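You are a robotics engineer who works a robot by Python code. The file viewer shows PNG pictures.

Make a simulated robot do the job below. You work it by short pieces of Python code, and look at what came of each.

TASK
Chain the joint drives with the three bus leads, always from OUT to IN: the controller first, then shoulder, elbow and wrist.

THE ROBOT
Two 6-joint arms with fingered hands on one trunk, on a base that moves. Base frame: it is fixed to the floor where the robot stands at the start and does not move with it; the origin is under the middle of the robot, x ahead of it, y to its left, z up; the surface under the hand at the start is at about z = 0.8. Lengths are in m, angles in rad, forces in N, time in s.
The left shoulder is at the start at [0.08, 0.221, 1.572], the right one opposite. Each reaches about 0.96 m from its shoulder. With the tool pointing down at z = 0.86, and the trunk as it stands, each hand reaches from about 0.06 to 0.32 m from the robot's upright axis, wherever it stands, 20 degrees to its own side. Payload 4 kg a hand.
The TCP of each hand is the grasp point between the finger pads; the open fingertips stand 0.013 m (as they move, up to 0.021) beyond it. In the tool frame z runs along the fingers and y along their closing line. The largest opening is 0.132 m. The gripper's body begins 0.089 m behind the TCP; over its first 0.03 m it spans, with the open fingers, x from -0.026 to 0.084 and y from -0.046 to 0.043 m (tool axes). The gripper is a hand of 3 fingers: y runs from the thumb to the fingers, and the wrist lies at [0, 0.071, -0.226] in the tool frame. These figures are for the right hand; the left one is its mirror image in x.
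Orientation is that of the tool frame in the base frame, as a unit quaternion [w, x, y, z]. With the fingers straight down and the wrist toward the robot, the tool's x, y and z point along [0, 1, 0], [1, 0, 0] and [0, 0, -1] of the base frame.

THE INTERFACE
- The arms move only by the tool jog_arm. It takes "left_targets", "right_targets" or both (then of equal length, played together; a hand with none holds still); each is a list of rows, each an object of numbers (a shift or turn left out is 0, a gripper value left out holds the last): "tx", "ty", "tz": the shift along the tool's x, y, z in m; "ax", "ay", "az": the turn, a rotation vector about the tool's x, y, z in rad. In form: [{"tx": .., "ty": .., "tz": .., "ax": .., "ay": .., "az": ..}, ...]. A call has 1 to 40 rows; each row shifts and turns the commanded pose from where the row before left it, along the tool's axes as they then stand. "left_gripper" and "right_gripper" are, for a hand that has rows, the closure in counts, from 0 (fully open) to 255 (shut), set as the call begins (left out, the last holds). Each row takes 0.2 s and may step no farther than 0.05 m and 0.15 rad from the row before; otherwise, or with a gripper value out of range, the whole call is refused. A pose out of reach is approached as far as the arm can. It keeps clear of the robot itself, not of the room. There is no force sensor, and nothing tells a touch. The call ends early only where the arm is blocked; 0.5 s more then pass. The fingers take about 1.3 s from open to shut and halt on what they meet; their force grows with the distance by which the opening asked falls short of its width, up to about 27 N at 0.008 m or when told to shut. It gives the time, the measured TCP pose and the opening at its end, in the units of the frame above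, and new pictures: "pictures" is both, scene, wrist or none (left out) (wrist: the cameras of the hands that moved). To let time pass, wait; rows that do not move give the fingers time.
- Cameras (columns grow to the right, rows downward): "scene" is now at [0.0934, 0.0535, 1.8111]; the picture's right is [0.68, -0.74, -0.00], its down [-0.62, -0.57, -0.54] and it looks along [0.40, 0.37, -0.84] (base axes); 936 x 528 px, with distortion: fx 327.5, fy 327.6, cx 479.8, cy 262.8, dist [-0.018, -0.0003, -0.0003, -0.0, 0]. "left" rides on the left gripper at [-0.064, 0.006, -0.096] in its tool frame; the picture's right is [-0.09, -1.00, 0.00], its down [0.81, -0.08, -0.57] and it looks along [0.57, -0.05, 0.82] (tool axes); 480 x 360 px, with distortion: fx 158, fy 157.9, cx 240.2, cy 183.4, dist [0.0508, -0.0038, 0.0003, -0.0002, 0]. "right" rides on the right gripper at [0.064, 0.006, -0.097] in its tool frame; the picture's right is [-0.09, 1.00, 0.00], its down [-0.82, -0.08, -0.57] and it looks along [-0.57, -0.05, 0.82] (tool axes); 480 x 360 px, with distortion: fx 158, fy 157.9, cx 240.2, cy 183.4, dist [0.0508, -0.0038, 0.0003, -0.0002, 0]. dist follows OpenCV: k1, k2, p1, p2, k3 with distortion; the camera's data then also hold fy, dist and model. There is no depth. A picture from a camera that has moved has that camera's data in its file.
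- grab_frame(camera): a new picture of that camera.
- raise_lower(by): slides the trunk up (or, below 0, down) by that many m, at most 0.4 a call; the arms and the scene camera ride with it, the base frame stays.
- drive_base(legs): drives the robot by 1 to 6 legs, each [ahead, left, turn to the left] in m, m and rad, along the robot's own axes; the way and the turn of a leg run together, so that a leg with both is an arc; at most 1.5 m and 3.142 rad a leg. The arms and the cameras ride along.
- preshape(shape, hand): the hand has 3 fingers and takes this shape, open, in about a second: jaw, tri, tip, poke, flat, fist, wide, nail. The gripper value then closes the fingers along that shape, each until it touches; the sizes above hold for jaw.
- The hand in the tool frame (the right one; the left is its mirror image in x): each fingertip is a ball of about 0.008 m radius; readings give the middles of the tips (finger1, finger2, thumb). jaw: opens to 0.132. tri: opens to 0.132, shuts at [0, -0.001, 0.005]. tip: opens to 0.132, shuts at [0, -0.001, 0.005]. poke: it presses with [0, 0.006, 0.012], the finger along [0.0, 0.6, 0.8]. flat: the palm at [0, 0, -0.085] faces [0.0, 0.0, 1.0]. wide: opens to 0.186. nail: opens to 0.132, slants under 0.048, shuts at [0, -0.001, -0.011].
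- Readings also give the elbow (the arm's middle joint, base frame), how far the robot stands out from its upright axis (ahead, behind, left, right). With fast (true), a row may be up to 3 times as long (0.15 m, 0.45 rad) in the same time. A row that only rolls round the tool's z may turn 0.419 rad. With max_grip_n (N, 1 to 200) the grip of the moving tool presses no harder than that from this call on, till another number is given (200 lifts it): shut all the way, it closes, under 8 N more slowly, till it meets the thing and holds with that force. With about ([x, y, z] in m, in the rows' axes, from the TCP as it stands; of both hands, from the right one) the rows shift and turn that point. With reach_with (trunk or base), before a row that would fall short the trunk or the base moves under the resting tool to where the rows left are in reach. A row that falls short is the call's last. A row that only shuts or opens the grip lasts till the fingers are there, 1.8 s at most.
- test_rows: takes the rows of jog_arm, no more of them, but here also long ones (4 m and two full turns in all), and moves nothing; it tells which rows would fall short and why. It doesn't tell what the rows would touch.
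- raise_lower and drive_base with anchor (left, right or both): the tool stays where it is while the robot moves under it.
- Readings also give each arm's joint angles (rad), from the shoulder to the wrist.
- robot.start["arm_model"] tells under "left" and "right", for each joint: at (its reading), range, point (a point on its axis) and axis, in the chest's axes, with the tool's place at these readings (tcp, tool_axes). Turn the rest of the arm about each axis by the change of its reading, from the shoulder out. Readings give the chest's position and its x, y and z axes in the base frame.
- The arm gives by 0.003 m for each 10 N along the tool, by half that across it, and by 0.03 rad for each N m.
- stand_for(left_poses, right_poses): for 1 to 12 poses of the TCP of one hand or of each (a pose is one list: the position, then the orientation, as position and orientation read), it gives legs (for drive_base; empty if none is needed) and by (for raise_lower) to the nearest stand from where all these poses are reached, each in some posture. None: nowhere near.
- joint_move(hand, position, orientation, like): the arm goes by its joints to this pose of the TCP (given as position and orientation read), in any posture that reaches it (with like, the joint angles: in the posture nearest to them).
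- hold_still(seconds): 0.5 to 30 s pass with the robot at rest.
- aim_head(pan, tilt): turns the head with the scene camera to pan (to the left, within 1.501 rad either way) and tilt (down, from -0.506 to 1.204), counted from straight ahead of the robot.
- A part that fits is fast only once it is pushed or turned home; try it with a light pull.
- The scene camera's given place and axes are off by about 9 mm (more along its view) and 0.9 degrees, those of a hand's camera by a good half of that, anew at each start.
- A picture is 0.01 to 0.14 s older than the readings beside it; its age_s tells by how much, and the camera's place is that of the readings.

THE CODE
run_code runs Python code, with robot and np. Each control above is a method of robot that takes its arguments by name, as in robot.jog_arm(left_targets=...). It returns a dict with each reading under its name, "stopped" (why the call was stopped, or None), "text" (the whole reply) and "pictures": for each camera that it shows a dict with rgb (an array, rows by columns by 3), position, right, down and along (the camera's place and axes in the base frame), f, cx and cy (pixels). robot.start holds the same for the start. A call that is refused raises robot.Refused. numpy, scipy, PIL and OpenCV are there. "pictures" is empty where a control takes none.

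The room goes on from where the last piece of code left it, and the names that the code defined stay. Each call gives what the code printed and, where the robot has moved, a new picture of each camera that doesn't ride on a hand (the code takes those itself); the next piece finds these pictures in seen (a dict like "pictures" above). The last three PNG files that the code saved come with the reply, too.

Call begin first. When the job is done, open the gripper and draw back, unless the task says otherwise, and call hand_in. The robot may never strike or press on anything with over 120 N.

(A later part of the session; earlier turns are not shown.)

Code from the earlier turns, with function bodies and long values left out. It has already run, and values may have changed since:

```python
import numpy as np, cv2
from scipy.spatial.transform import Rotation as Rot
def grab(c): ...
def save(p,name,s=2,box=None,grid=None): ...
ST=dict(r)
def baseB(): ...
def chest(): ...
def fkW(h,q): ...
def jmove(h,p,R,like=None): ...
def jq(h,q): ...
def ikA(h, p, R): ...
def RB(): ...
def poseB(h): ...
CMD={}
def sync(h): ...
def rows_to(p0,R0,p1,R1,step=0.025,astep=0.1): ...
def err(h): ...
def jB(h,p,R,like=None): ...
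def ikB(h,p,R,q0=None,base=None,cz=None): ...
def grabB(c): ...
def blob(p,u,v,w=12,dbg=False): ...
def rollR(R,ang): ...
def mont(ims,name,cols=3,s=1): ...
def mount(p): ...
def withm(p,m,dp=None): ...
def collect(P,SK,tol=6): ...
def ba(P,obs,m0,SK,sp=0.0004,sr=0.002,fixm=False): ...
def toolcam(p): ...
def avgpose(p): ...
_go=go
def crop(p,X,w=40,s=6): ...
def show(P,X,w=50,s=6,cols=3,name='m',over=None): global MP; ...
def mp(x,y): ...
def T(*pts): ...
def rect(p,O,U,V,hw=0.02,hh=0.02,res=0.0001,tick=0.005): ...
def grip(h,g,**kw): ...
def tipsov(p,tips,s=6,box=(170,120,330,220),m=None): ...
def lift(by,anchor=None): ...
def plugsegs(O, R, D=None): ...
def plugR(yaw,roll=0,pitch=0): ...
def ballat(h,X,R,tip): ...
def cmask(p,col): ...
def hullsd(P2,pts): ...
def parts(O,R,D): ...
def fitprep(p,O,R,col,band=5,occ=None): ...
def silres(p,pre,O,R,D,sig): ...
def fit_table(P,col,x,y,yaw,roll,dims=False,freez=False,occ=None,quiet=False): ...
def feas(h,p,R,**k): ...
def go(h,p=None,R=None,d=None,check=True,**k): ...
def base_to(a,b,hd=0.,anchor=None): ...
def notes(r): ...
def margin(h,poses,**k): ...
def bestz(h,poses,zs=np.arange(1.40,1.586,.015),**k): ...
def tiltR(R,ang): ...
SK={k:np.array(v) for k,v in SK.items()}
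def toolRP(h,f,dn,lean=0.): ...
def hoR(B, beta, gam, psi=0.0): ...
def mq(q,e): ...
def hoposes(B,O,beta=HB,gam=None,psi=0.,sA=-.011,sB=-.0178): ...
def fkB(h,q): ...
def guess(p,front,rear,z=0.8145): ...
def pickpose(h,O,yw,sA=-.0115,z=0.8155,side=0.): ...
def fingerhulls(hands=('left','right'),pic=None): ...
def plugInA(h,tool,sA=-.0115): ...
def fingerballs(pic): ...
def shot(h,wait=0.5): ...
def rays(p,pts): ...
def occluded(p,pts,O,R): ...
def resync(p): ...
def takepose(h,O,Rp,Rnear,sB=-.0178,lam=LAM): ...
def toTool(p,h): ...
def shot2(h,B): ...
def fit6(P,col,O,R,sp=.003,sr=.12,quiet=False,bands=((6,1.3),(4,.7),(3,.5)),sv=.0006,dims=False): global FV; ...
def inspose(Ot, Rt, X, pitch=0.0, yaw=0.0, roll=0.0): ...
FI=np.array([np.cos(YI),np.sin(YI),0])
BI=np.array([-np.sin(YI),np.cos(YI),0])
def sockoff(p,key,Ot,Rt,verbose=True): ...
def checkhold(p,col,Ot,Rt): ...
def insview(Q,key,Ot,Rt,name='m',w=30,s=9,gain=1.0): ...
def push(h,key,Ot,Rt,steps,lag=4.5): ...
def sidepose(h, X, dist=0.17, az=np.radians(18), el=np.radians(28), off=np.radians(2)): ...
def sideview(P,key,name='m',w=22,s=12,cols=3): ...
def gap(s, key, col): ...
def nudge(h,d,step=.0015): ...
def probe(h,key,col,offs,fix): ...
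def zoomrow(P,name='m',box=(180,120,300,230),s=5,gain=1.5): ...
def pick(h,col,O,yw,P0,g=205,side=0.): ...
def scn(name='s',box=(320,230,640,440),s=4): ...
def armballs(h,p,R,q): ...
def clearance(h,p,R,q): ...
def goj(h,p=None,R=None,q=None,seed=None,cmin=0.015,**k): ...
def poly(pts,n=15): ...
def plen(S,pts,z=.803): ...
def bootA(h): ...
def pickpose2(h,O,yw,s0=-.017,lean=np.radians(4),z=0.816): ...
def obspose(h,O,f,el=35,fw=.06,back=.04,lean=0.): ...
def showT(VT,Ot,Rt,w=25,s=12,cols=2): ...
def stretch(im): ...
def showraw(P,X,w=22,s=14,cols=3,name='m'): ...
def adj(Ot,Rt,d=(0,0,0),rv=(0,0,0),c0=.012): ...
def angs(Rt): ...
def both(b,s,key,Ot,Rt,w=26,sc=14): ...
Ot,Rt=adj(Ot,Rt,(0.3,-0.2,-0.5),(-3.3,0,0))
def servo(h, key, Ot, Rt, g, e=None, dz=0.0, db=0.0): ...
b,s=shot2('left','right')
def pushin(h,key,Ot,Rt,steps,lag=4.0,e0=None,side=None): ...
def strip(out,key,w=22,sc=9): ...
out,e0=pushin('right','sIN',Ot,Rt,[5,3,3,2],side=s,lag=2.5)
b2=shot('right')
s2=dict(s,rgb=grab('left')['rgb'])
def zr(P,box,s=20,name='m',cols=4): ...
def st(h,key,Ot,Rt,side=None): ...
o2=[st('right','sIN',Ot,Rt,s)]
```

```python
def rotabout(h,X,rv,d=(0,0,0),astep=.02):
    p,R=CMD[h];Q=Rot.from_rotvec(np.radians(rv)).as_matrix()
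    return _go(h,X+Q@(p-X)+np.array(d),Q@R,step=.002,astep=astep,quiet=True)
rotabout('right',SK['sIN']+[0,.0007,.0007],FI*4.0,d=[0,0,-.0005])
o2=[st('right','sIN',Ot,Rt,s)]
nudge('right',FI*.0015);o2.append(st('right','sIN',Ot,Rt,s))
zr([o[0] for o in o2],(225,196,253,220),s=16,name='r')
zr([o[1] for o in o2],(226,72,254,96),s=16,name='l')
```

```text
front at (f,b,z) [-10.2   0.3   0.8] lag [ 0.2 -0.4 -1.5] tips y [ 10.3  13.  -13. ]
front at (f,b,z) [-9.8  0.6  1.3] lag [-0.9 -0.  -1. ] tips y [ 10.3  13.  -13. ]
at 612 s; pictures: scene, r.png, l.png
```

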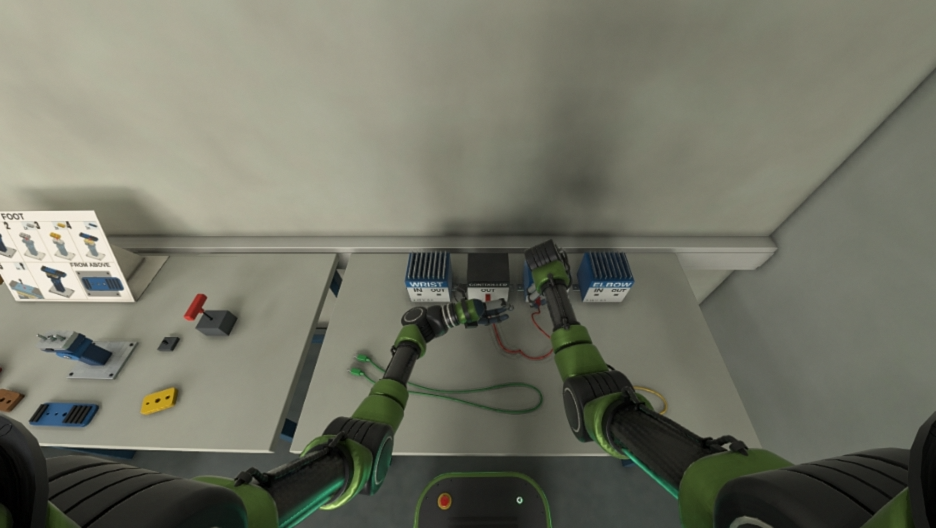

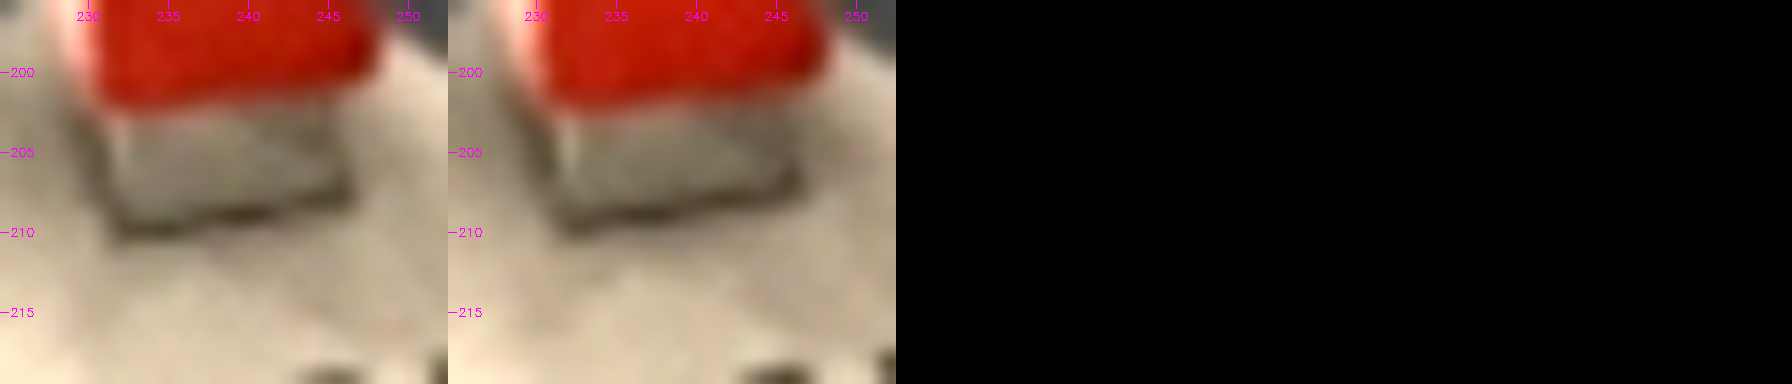

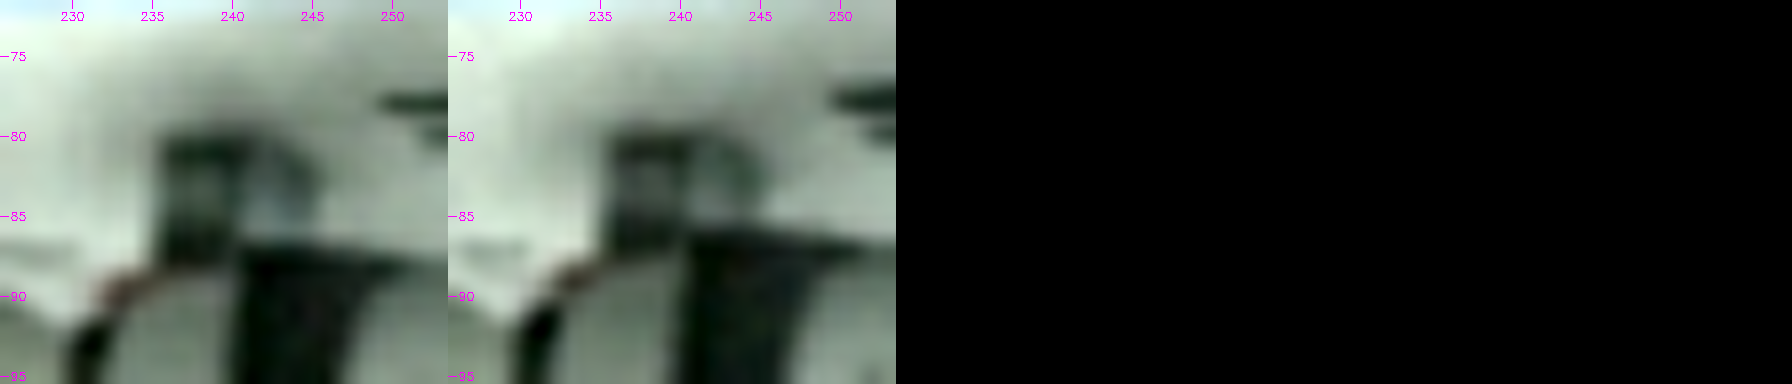

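```python
e0=np.array([0,0,-.0008])
out,_=pushin('right','sIN',Ot,Rt,[1.5,2,2,2],side=s,lag=3.5,e0=e0)
zr([o[0] for o in out],(218,180,258,220),s=11,name='r')
zr([o[1] for o in out],(222,70,262,110),s=11,name='l')
```

```text
cmd gap 7.3 meas gap 8.6 lag [-1.3 -0.2  0.4] deg [-0.2  0.3 -0. ] tips y [  9.1  13.  -13. ]
cmd gap 5.3 meas gap 8.3 lag [-2.9 -0.1 -0.4] deg [-0.2  0.4  0. ] tips y [  9.1  13.  -13. ]
cmd gap 3.4 meas gap 7.7 lag [-4.3  0.2 -0.6] deg [-0.3  0.7 -0.1] tips y [  9.1  13.  -12.8]
at 615 s; pictures: scene, r.png, l.png
```

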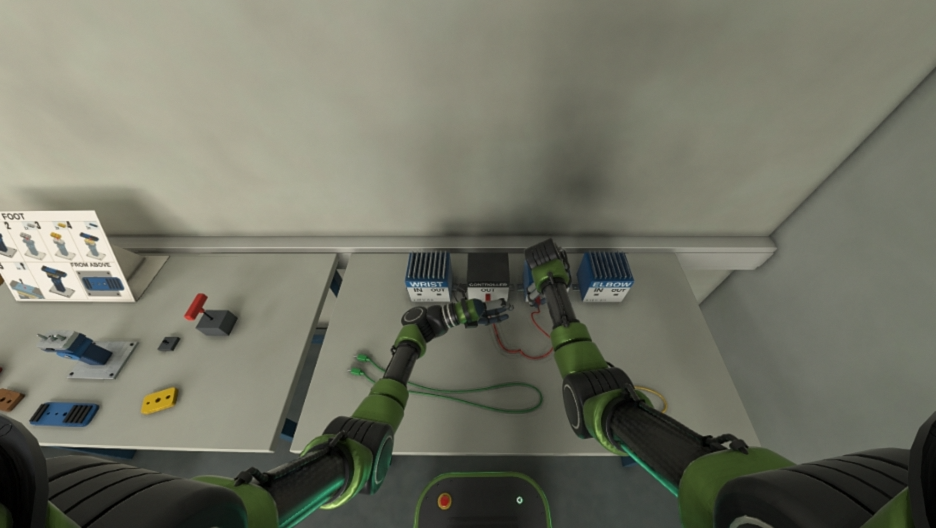

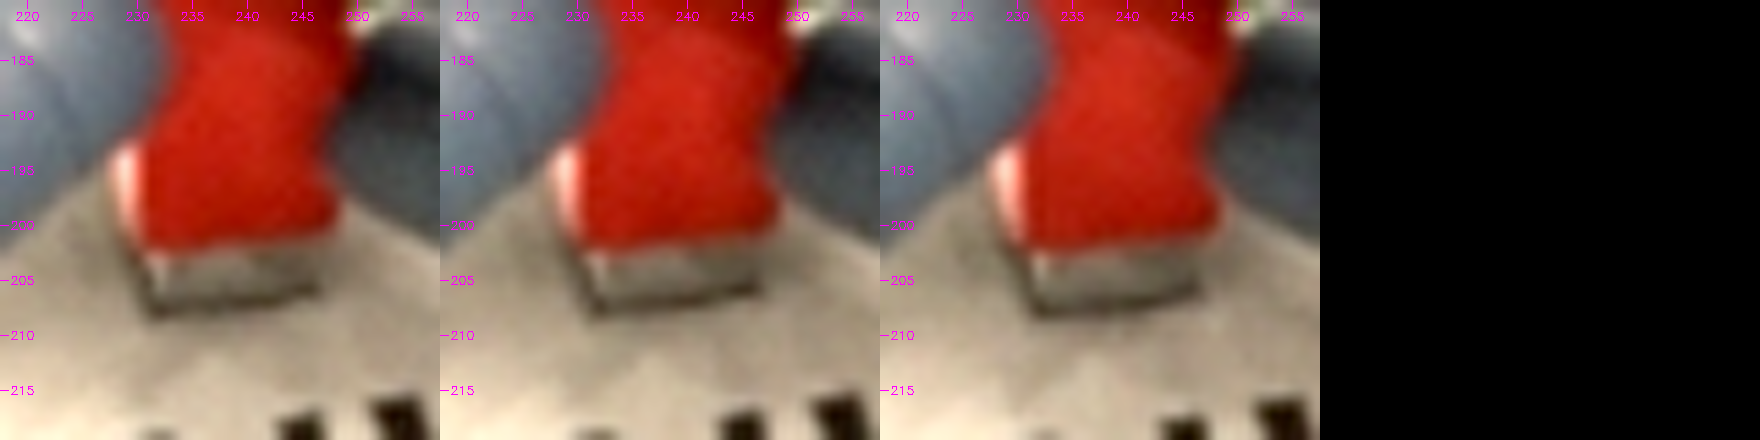

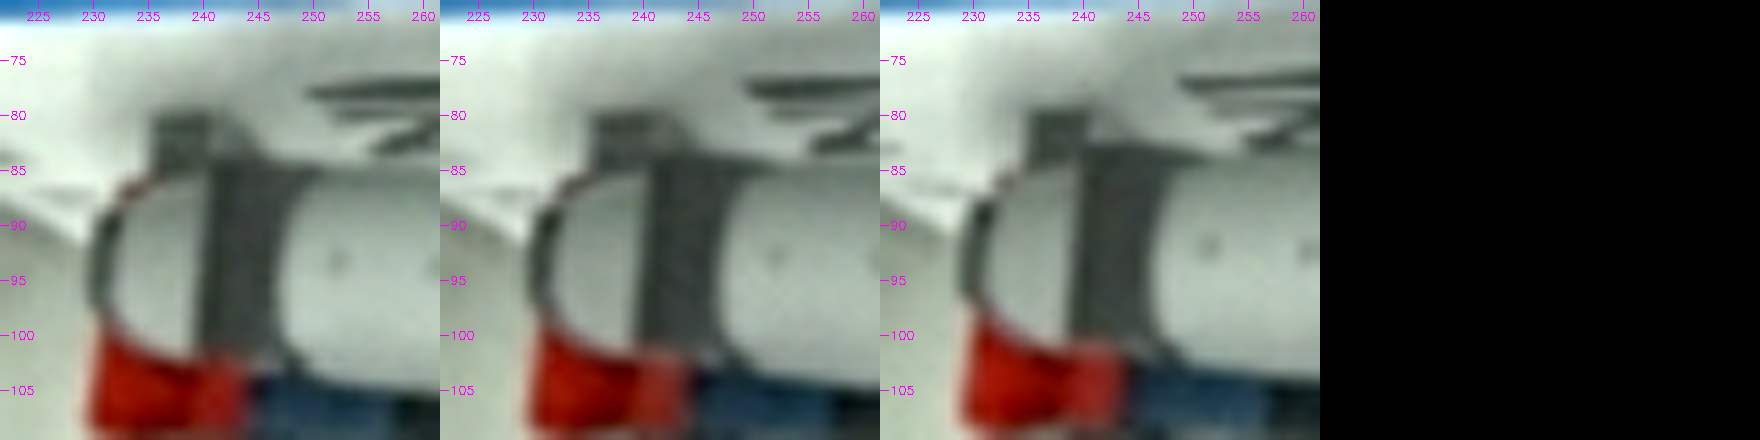

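```python
save(out[-1][1],'l',s=5,box=(200,40,440,200));save(out[-1][0],'r',s=2.5)
t,R=out[-1][0]['tool']
for nm,x in[('front finger tip',[-.020,.013,.005]),('finger knuckle',[-.023,.04,-.03]),('finger base',[-.026,.04,-.085]),('thumb knuckle',[-.012,-.04,-.03]),('thumb base',[-.014,-.04,-.08]),('palm corner',[-.026,-.046,-.089])]:
    X=t+R@np.array(x)-SK['sIN'];print(nm,'beyond face %.1f'%(X@FI*1000),'b %.0f'%(X@BI*1000),'z %.4f'%(X[2]+SK['sIN'][2]))
```

```text
front finger tip beyond face -6.7 b 14 z 0.8499
finger knuckle beyond face -8.1 b 33 z 0.8897
finger base beyond face -7.9 b 22 z 0.9436
thumb knuckle beyond face -11.2 b -46 z 0.8728
thumb base beyond face -11.8 b -56 z 0.9218
palm corner beyond face 0.3 b -63 z 0.9302
at 615 s; pictures: l.png, r.png
```

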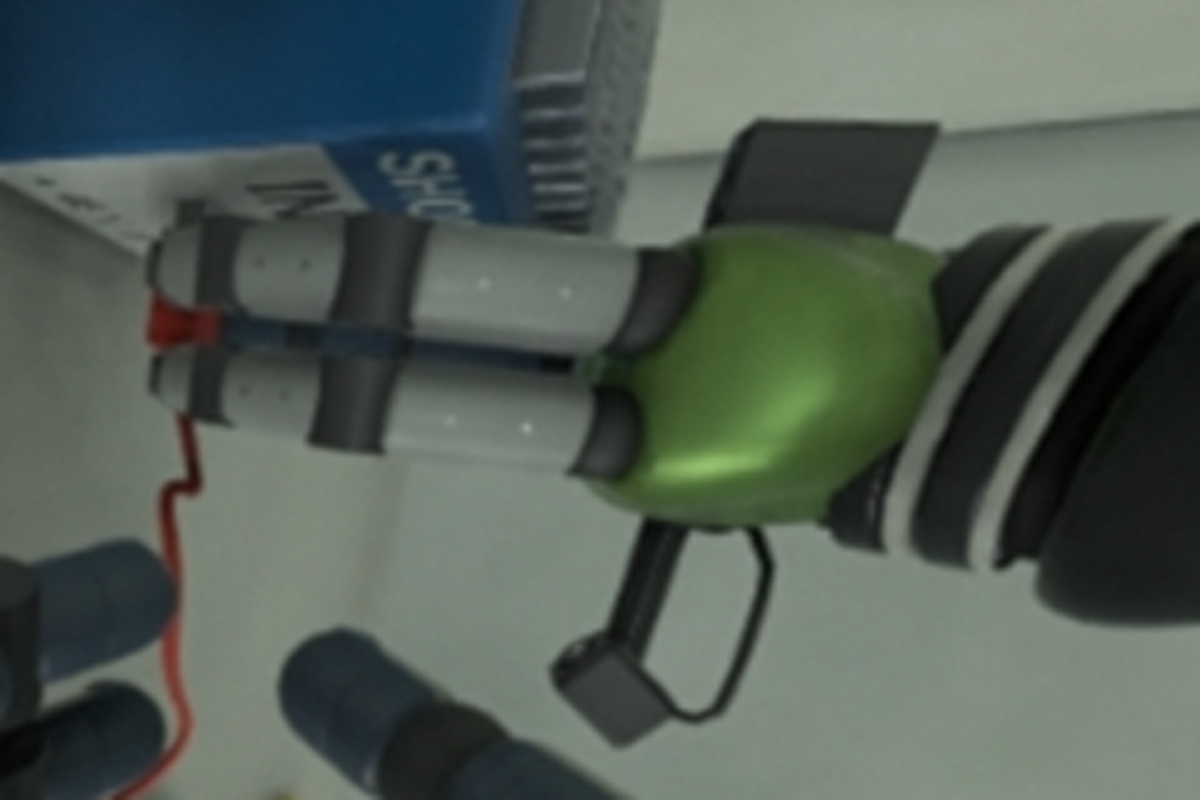

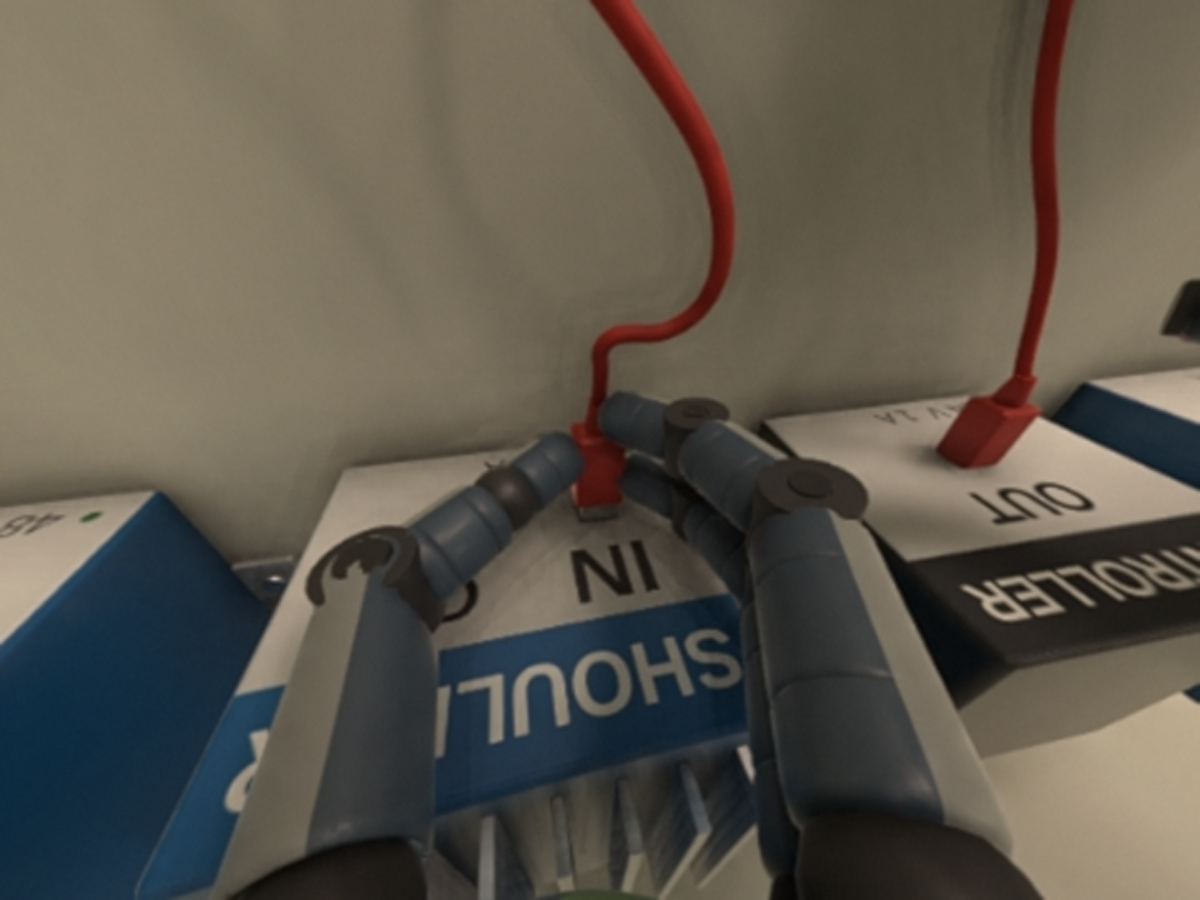

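```python
def wig(h,key,Ot,Rt,seq,side=None):
    o=[];X=SK[key]+[0,.0005,.0007];Z=np.array([0,0,1.])
    for nm,a in seq:
        rotabout(h,X,dict(r=FI,p=BI,y=Z)[nm]*a);print(nm,a,end=' ');o.append(st(h,key,Ot,Rt,side))
    return o
o2=wig('right','sIN',Ot,Rt,[('r',2),('r',-2),('p',-2.5),('p',2.5),('y',-2.5),('y',2.5)],s)
zr([o[0] for o in o2],(218,180,258,220),s=8,name='r',cols=6)
zr([o[1] for o in o2],(222,70,262,110),s=8,name='l',cols=6)
```

```text
r 2 front at (f,b,z) [-7.7  0.4  1.4] lag [-4.3 -0.1 -0.6] tips y [  9.1  13.  -12.8]
r -2 front at (f,b,z) [-7.8  0.8 -0.1] lag [-4.5  0.2 -2.2] tips y [  9.1  13.  -12.8]
p -2.5 front at (f,b,z) [-7.6  0.3  1. ] lag [-4.2 -0.4 -0.9] tips y [  9.1  13.  -12.8]
p 2.5 front at (f,b,z) [-7.4  0.2  1.2] lag [-4.1 -0.4 -1.1] tips y [  9.1  13.  -12.8]
y -2.5 front at (f,b,z) [-7.1  0.6  1.9] lag [-3.8 -0.3 -0.2] tips y [  8.9  13.  -12.8]
y 2.5 front at (f,b,z) [-7.1  0.1  1.1] lag [-3.7 -0.5 -1.1] tips y [  8.9  13.  -12.8]
at 624 s; pictures: scene, r.png, l.png
```

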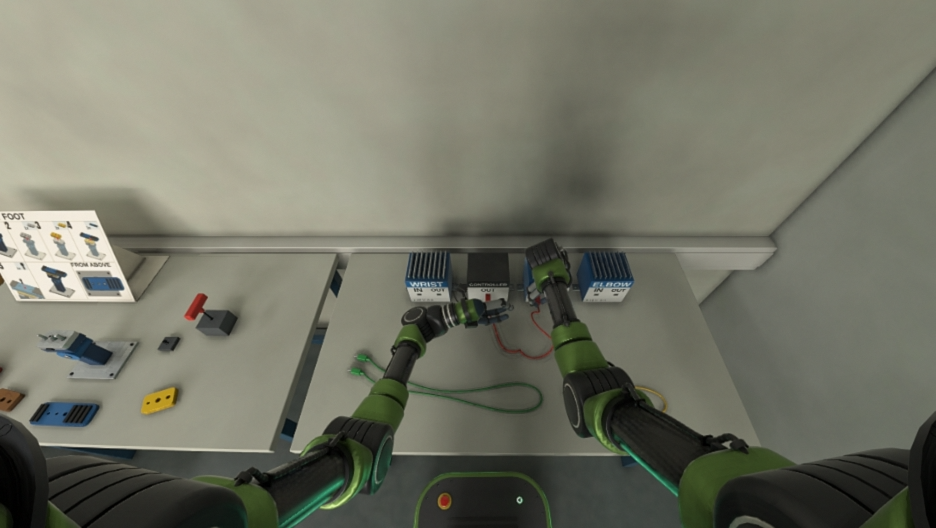

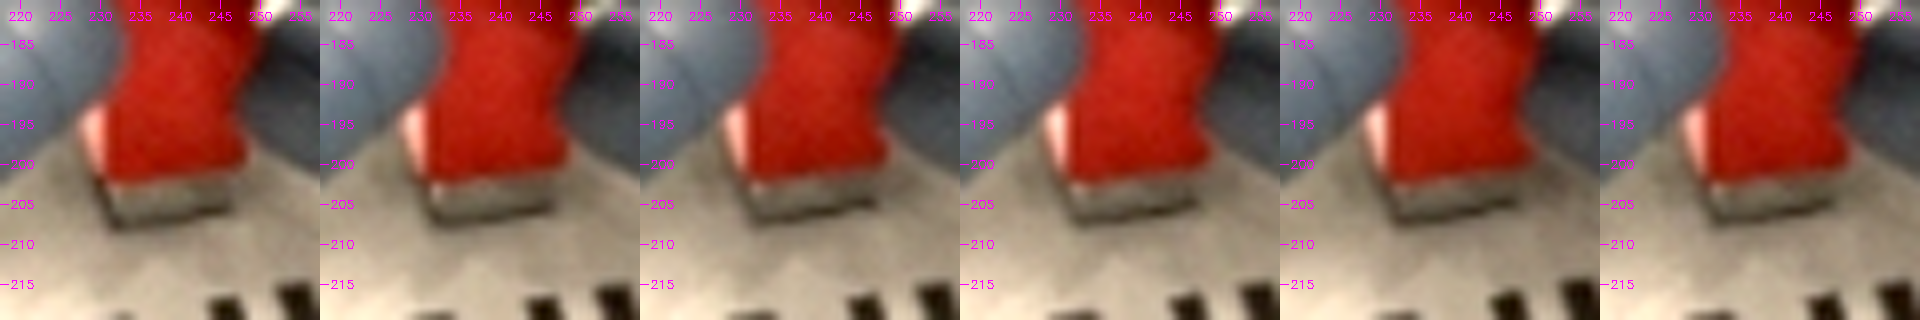

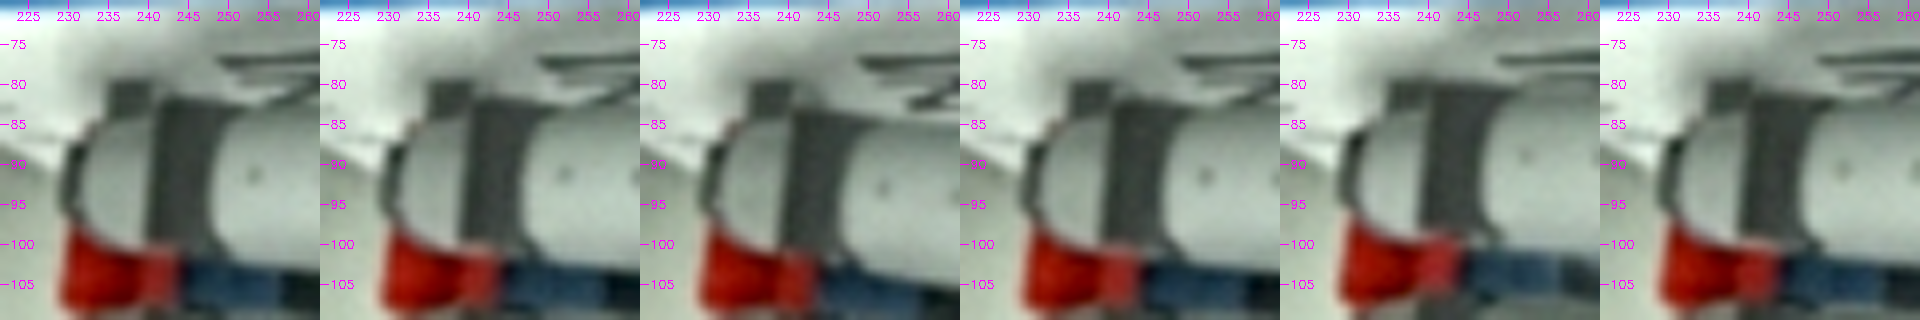

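```python
out,_=pushin('right','sIN',Ot,Rt,[1.5,1.5,1.5,1.5,1.5],side=s,lag=6.5,e0=e0)
zr([o[0] for o in out],(218,165,258,220),s=9,name='r',cols=5)
zr([o[1] for o in out],(222,70,262,115),s=9,name='l',cols=5)
```

```text
cmd gap 1.9 meas gap 6.4 lag [-4.6 -0.3 -0.7] deg [ 0.2  0.7 -0.3] tips y [  8.9  13.  -12.8]
cmd gap 0.4 meas gap 6.2 lag [-5.9 -0.  -0.5] deg [ 0.1  0.8 -0.4] tips y [  8.9  13.  -12.8]
cmd gap -1.1 meas gap 6.5 lag [-7.7 -0.4 -0.8] deg [ 0.1  0.8 -0.3] tips y [  8.9  13.  -12.8]
at 627 s; pictures: scene, r.png, l.png
```

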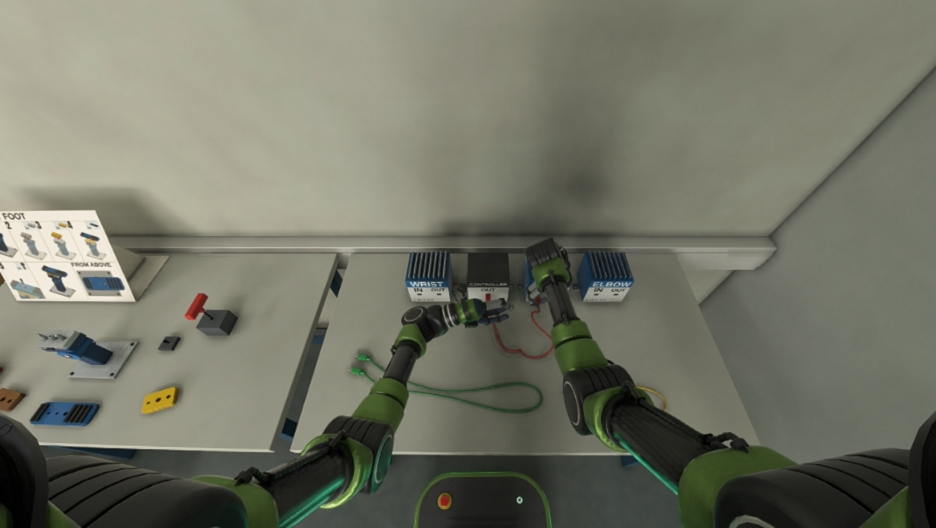

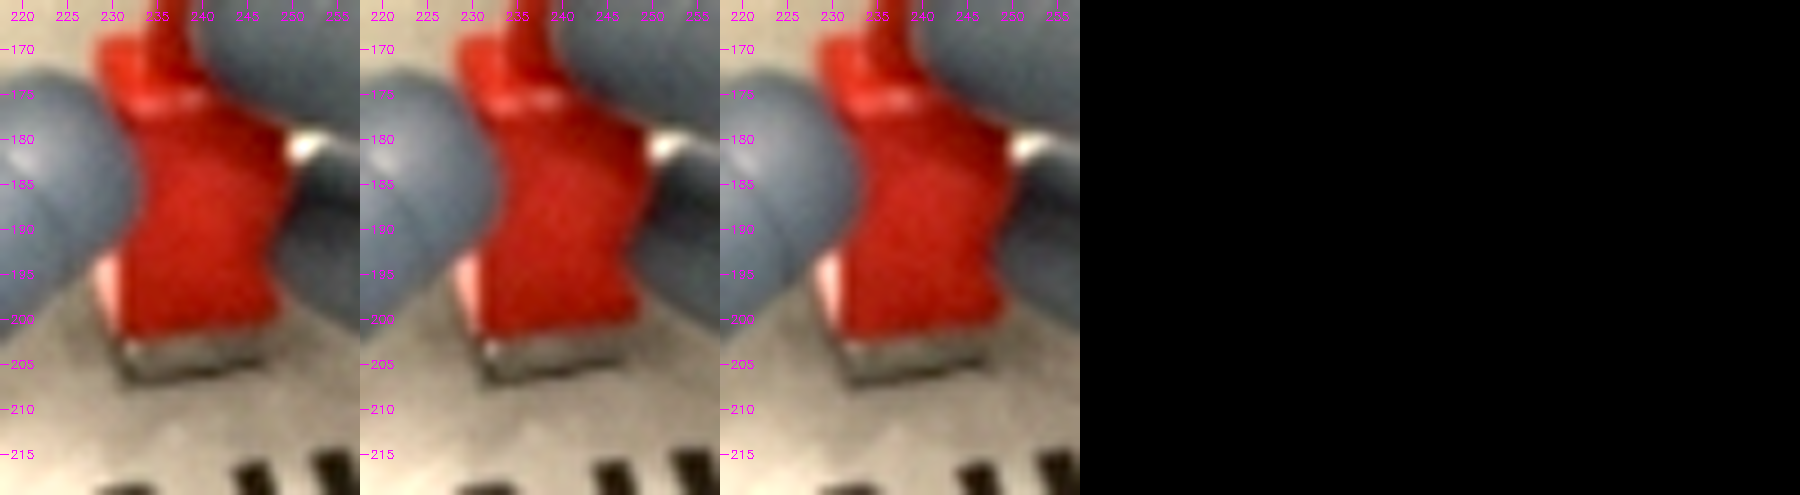

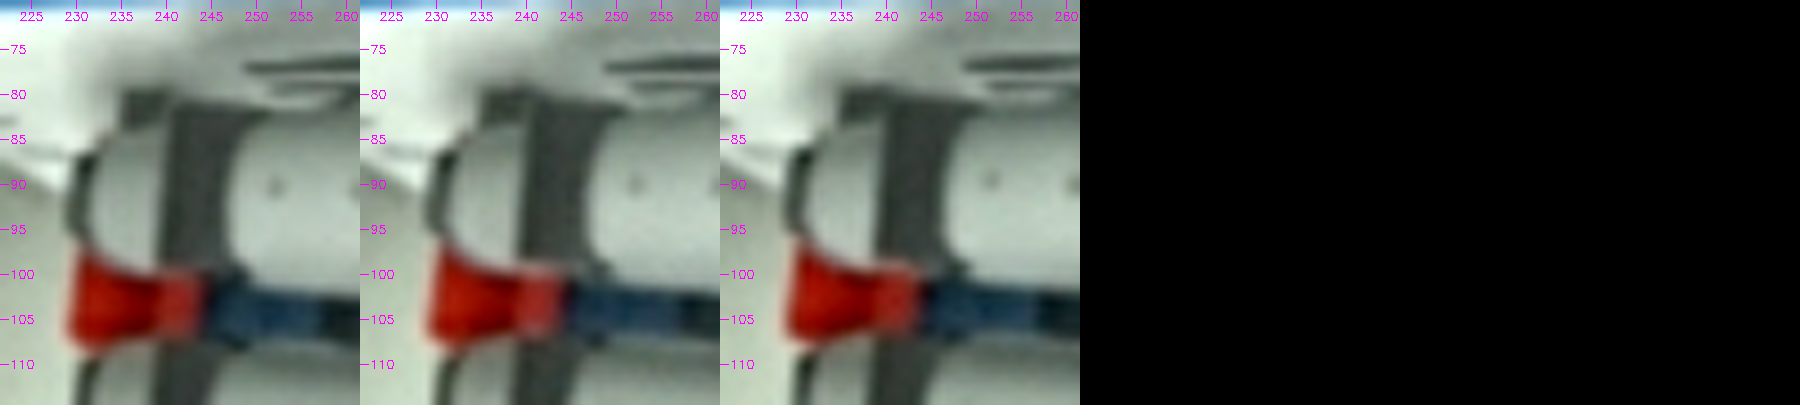

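```python
nudge('right',-FI*.0045)
o2=[st('right','sIN',Ot,Rt,s)]
for k in range(3):
    nudge('right',np.array([0,0,.0011]));o2.append(st('right','sIN',Ot,Rt,s))
def ideal(key,g):
    Rs=np.array([FI,-BI,[0,0,-1]]).T;return plugsegs(SK[key]-FI*g,Rs)
show([dict(o[1],rgb=np.clip(o[1]['rgb']*1.5,0,255).astype(np.uint8)) for o in o2],SK['sIN']-FI*.016,w=22,s=10,cols=4,over=ideal('sIN',.007),name='l')
zr([o[0] for o in o2],(218,165,258,220),s=9,name='r',cols=5)
```

```text
front at (f,b,z) [-7.   0.5  2.1] lag [-3.6 -0.1 -0. ] tips y [  8.8  13.  -12.8]
front at (f,b,z) [-7.   0.5  2.4] lag [-3.7 -0.1 -0.8] tips y [  8.8  13.  -12.8]
front at (f,b,z) [-7.1  0.2  2.4] lag [-3.8 -0.4 -2. ] tips y [  8.8  13.  -12.8]
front at (f,b,z) [-6.1  0.5  2.3] lag [-2.7 -0.  -3.1] tips y [  8.8  13.  -12.8]
at 631 s; pictures: scene, l.png, r.png
```

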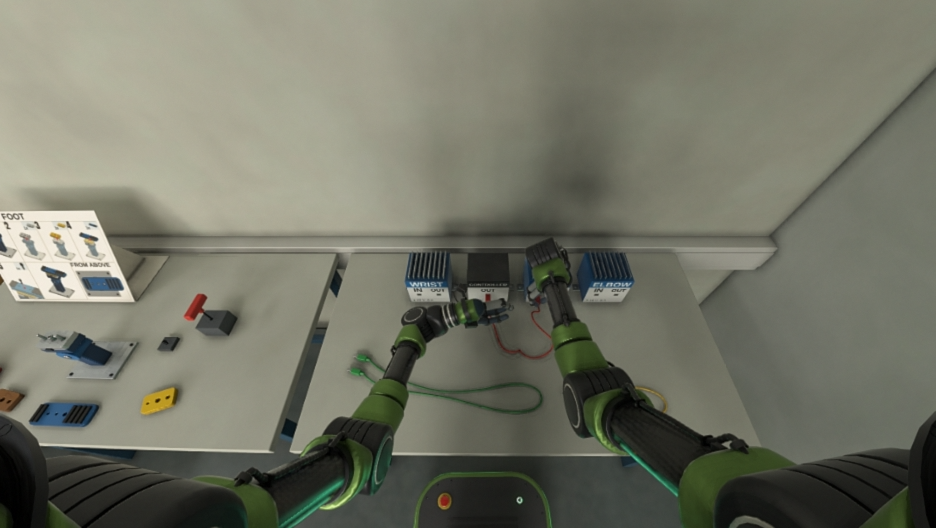

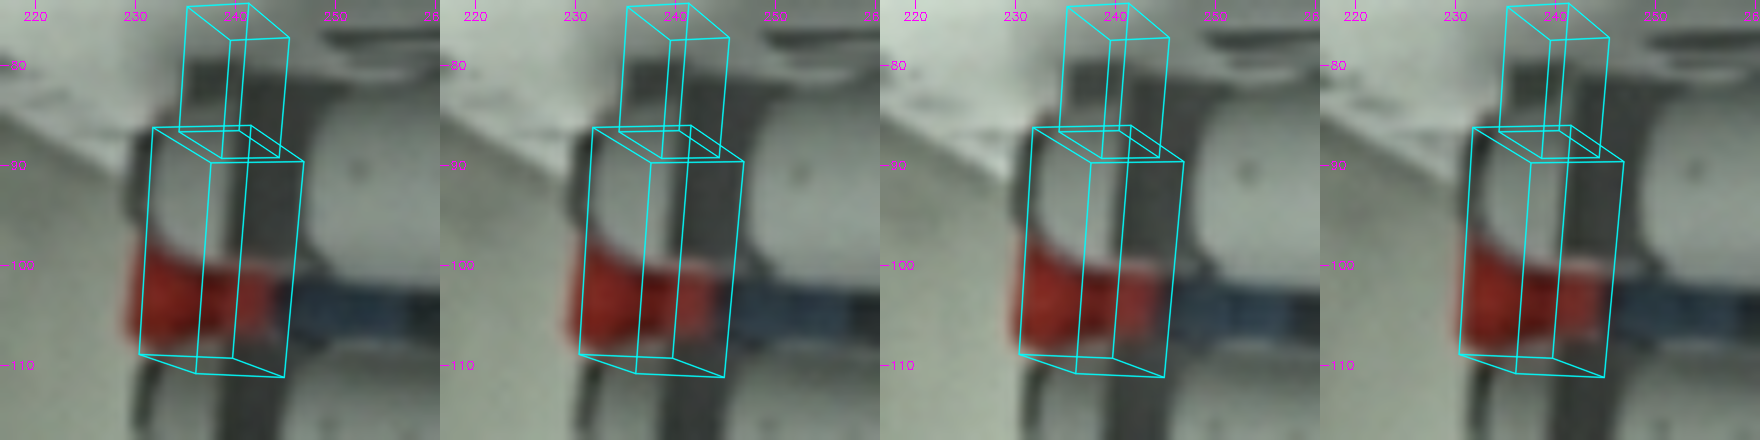

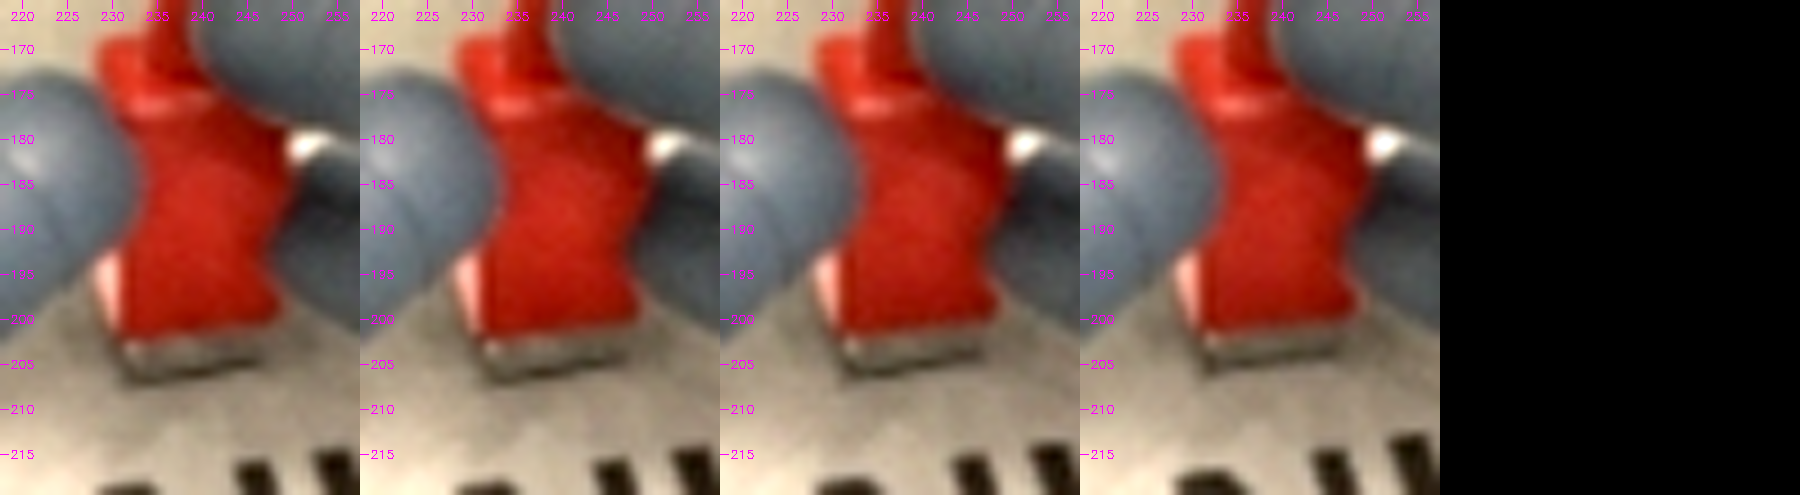

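```python
nudge('right',np.array([0,0,.0011]));o2=[st('right','sIN',Ot,Rt,s)]
for k in range(3):
    nudge('right',FI*.0013);o2.append(st('right','sIN',Ot,Rt,s));print(err('right')[1].round(2))
show([dict(o[1],rgb=np.clip(o[1]['rgb']*1.5,0,255).astype(np.uint8)) for o in o2],SK['sIN']-FI*.016,w=22,s=10,cols=4,over=ideal('sIN',.004),name='l')
zr([o[0] for o in o2],(218,165,258,220),s=9,name='r',cols=5)
```

```text
front at (f,b,z) [-6.  -0.4  3.4] lag [-2.7 -1.  -3.1] tips y [  8.8  13.  -12.8]
front at (f,b,z) [-5.8 -0.4  3.3] lag [-3.7 -1.  -3.2] tips y [  8.8  13.  -12.8]
[ 0.09  0.87 -0.3 ]
front at (f,b,z) [-6.6 -0.5  3. ] lag [-5.9 -1.  -3.4] tips y [  8.8  13.  -12.8]
[-0.    1.   -0.29]
front at (f,b,z) [-4.9  0.1  3.6] lag [-5.4 -0.5 -2.8] tips y [  8.8  13.  -12.8]
[ 0.13  1.11 -0.39]
at 635 s; pictures: scene, l.png, r.png
```

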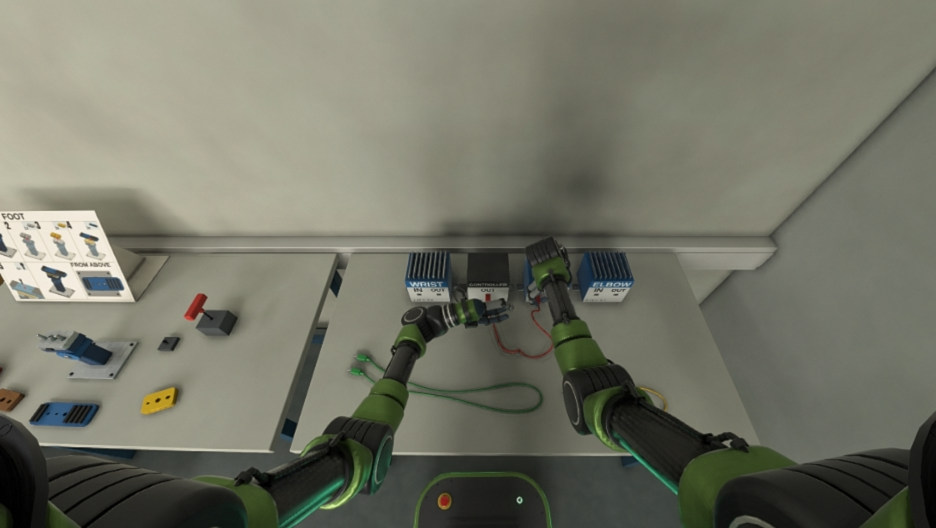

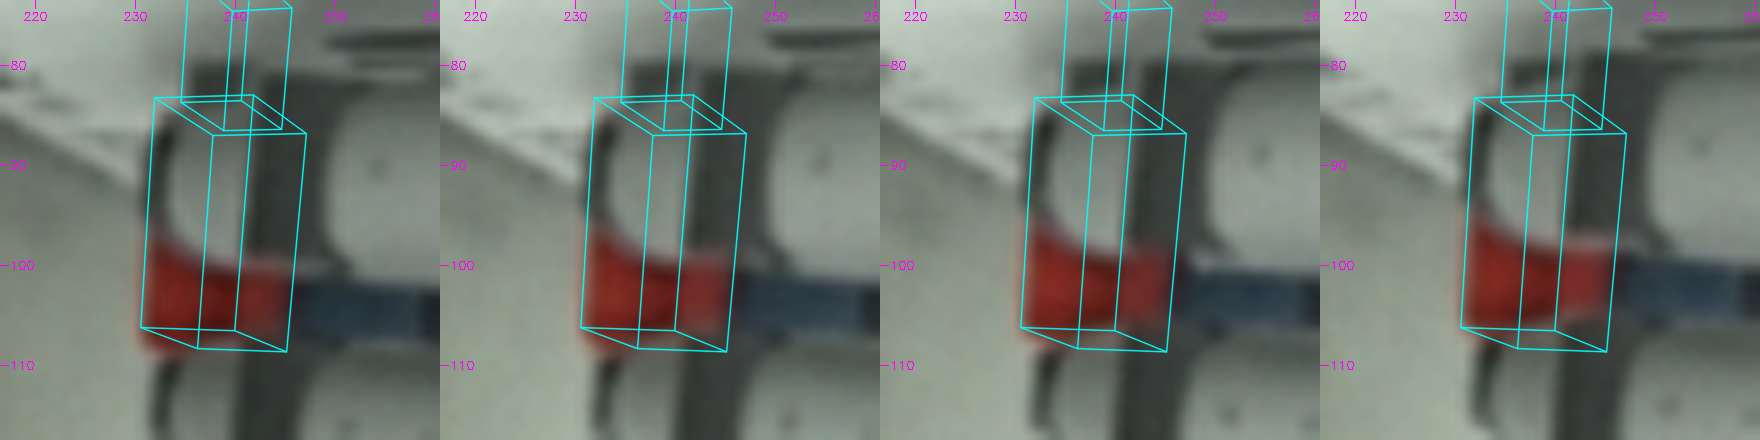

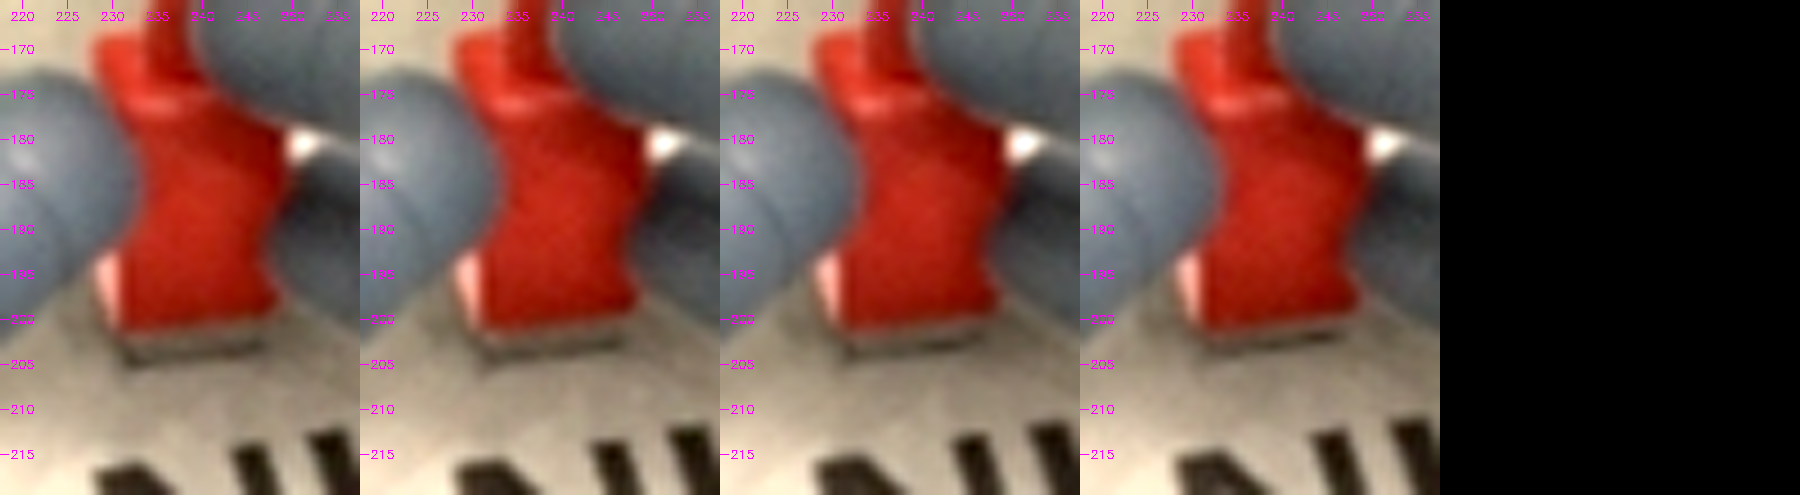

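```python
nudge('right',np.array([-.0045,-.0004,-.0018]));o2=[st('right','sIN',Ot,Rt,s)]
grip('right',215);o2.append(st('right','sIN',Ot,Rt,s))
grip('right',196);o2.append(st('right','sIN',Ot,Rt,s))
show([dict(o[1],rgb=np.clip(o[1]['rgb']*1.5,0,255).astype(np.uint8)) for o in o2],SK['sIN']-FI*.016,w=22,s=10,cols=4,over=ideal('sIN',.004),name='l')
zr([o[0] for o in o2],(210,155,270,220),s=8,name='r',cols=5)
```

```text
front at (f,b,z) [-4.4  0.   2.8] lag [-0.5 -0.1 -2. ] tips y [  8.8  13.  -12.8]
right grip 215 w 0.0216 [[0.0126, 0.0192, 0.0053], [-0.0112, 0.0195, 0.0056], [0.0001, -0.0195, 0.0031]]
front at (f,b,z) [-2.7  0.1  4.9] lag [ 1.1 -0.  -0. ] tips y [ 19.2  19.5 -19.5]
right grip 196 w 0.0304 [[0.0123, 0.0227, 0.0052], [-0.0126, 0.0239, 0.0052], [-0.0003, -0.0242, 0.004]]
front at (f,b,z) [-2.8  0.1  4.9] lag [ 1.1 -0.  -0. ] tips y [ 22.7  23.9 -25.5]
at 640 s; pictures: scene, l.png
```

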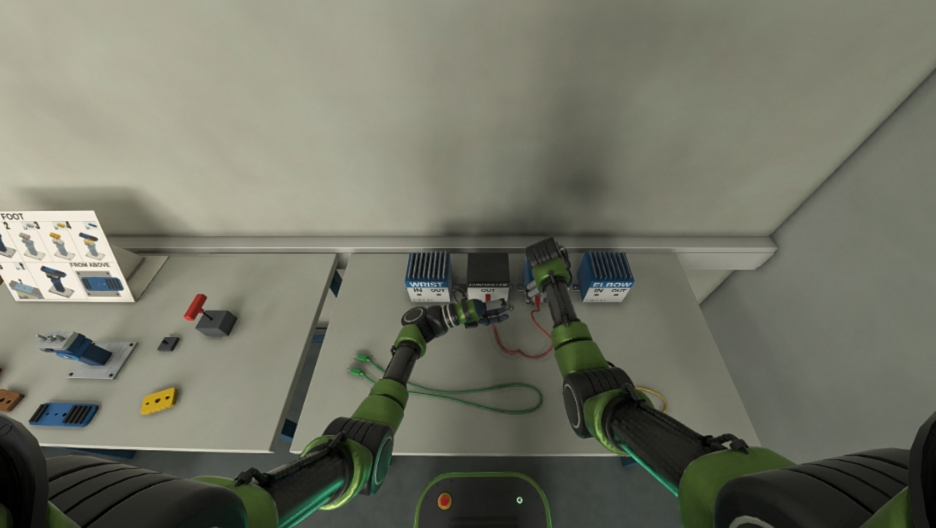

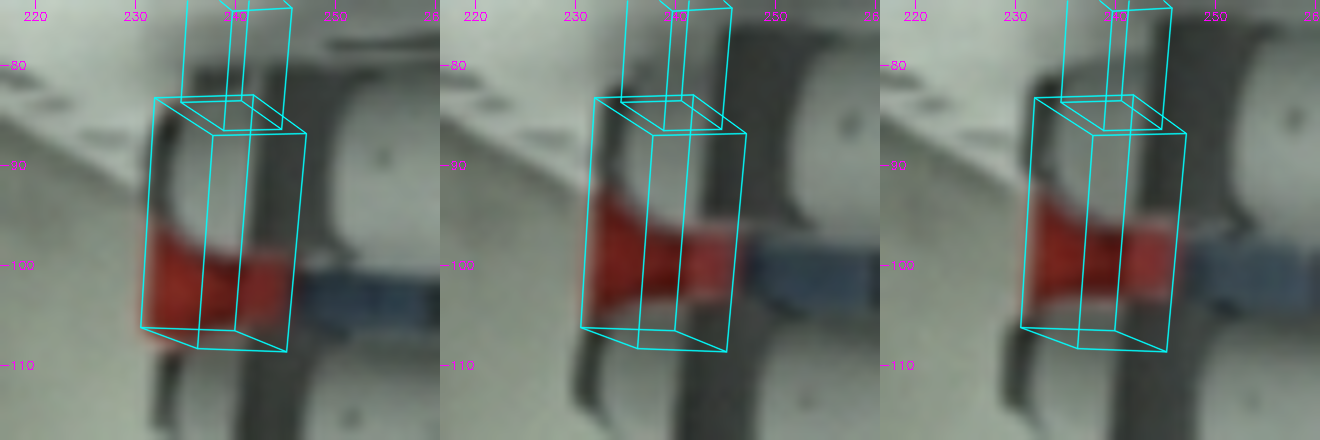

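```python
nudge('right',-FI*.008+[0,0,.002],step=.004)
R=CMD['right'][1];go('right',d=-R[:,2]*.025-FI*.015,step=.008)
b,s=shot2('left','right');print('gap',gap(s,'sIN','r'),gap(b,'sIN','r'))
show([dict(s,rgb=np.clip(s['rgb']*1.5,0,255).astype(np.uint8))]*1+[b],SK['sIN']-FI*.016,w=26,s=14,cols=4,over=ideal('sIN',.001),name='l')
showraw([s,b],SK['sIN']-FI*.016,w=26,s=14)
```

```text
right at [0.9187 0.0499 0.8806] err mm [-0.7 -0.3 -0.5] deg [ 0.21 -0.05 -0.48] w 0.0303 q [-0.12  0.33  0.    1.37 -0.49 -1.64 -1.54]
gap 4.3 4.3
at 642 s; pictures: scene, l.png, m.png
```

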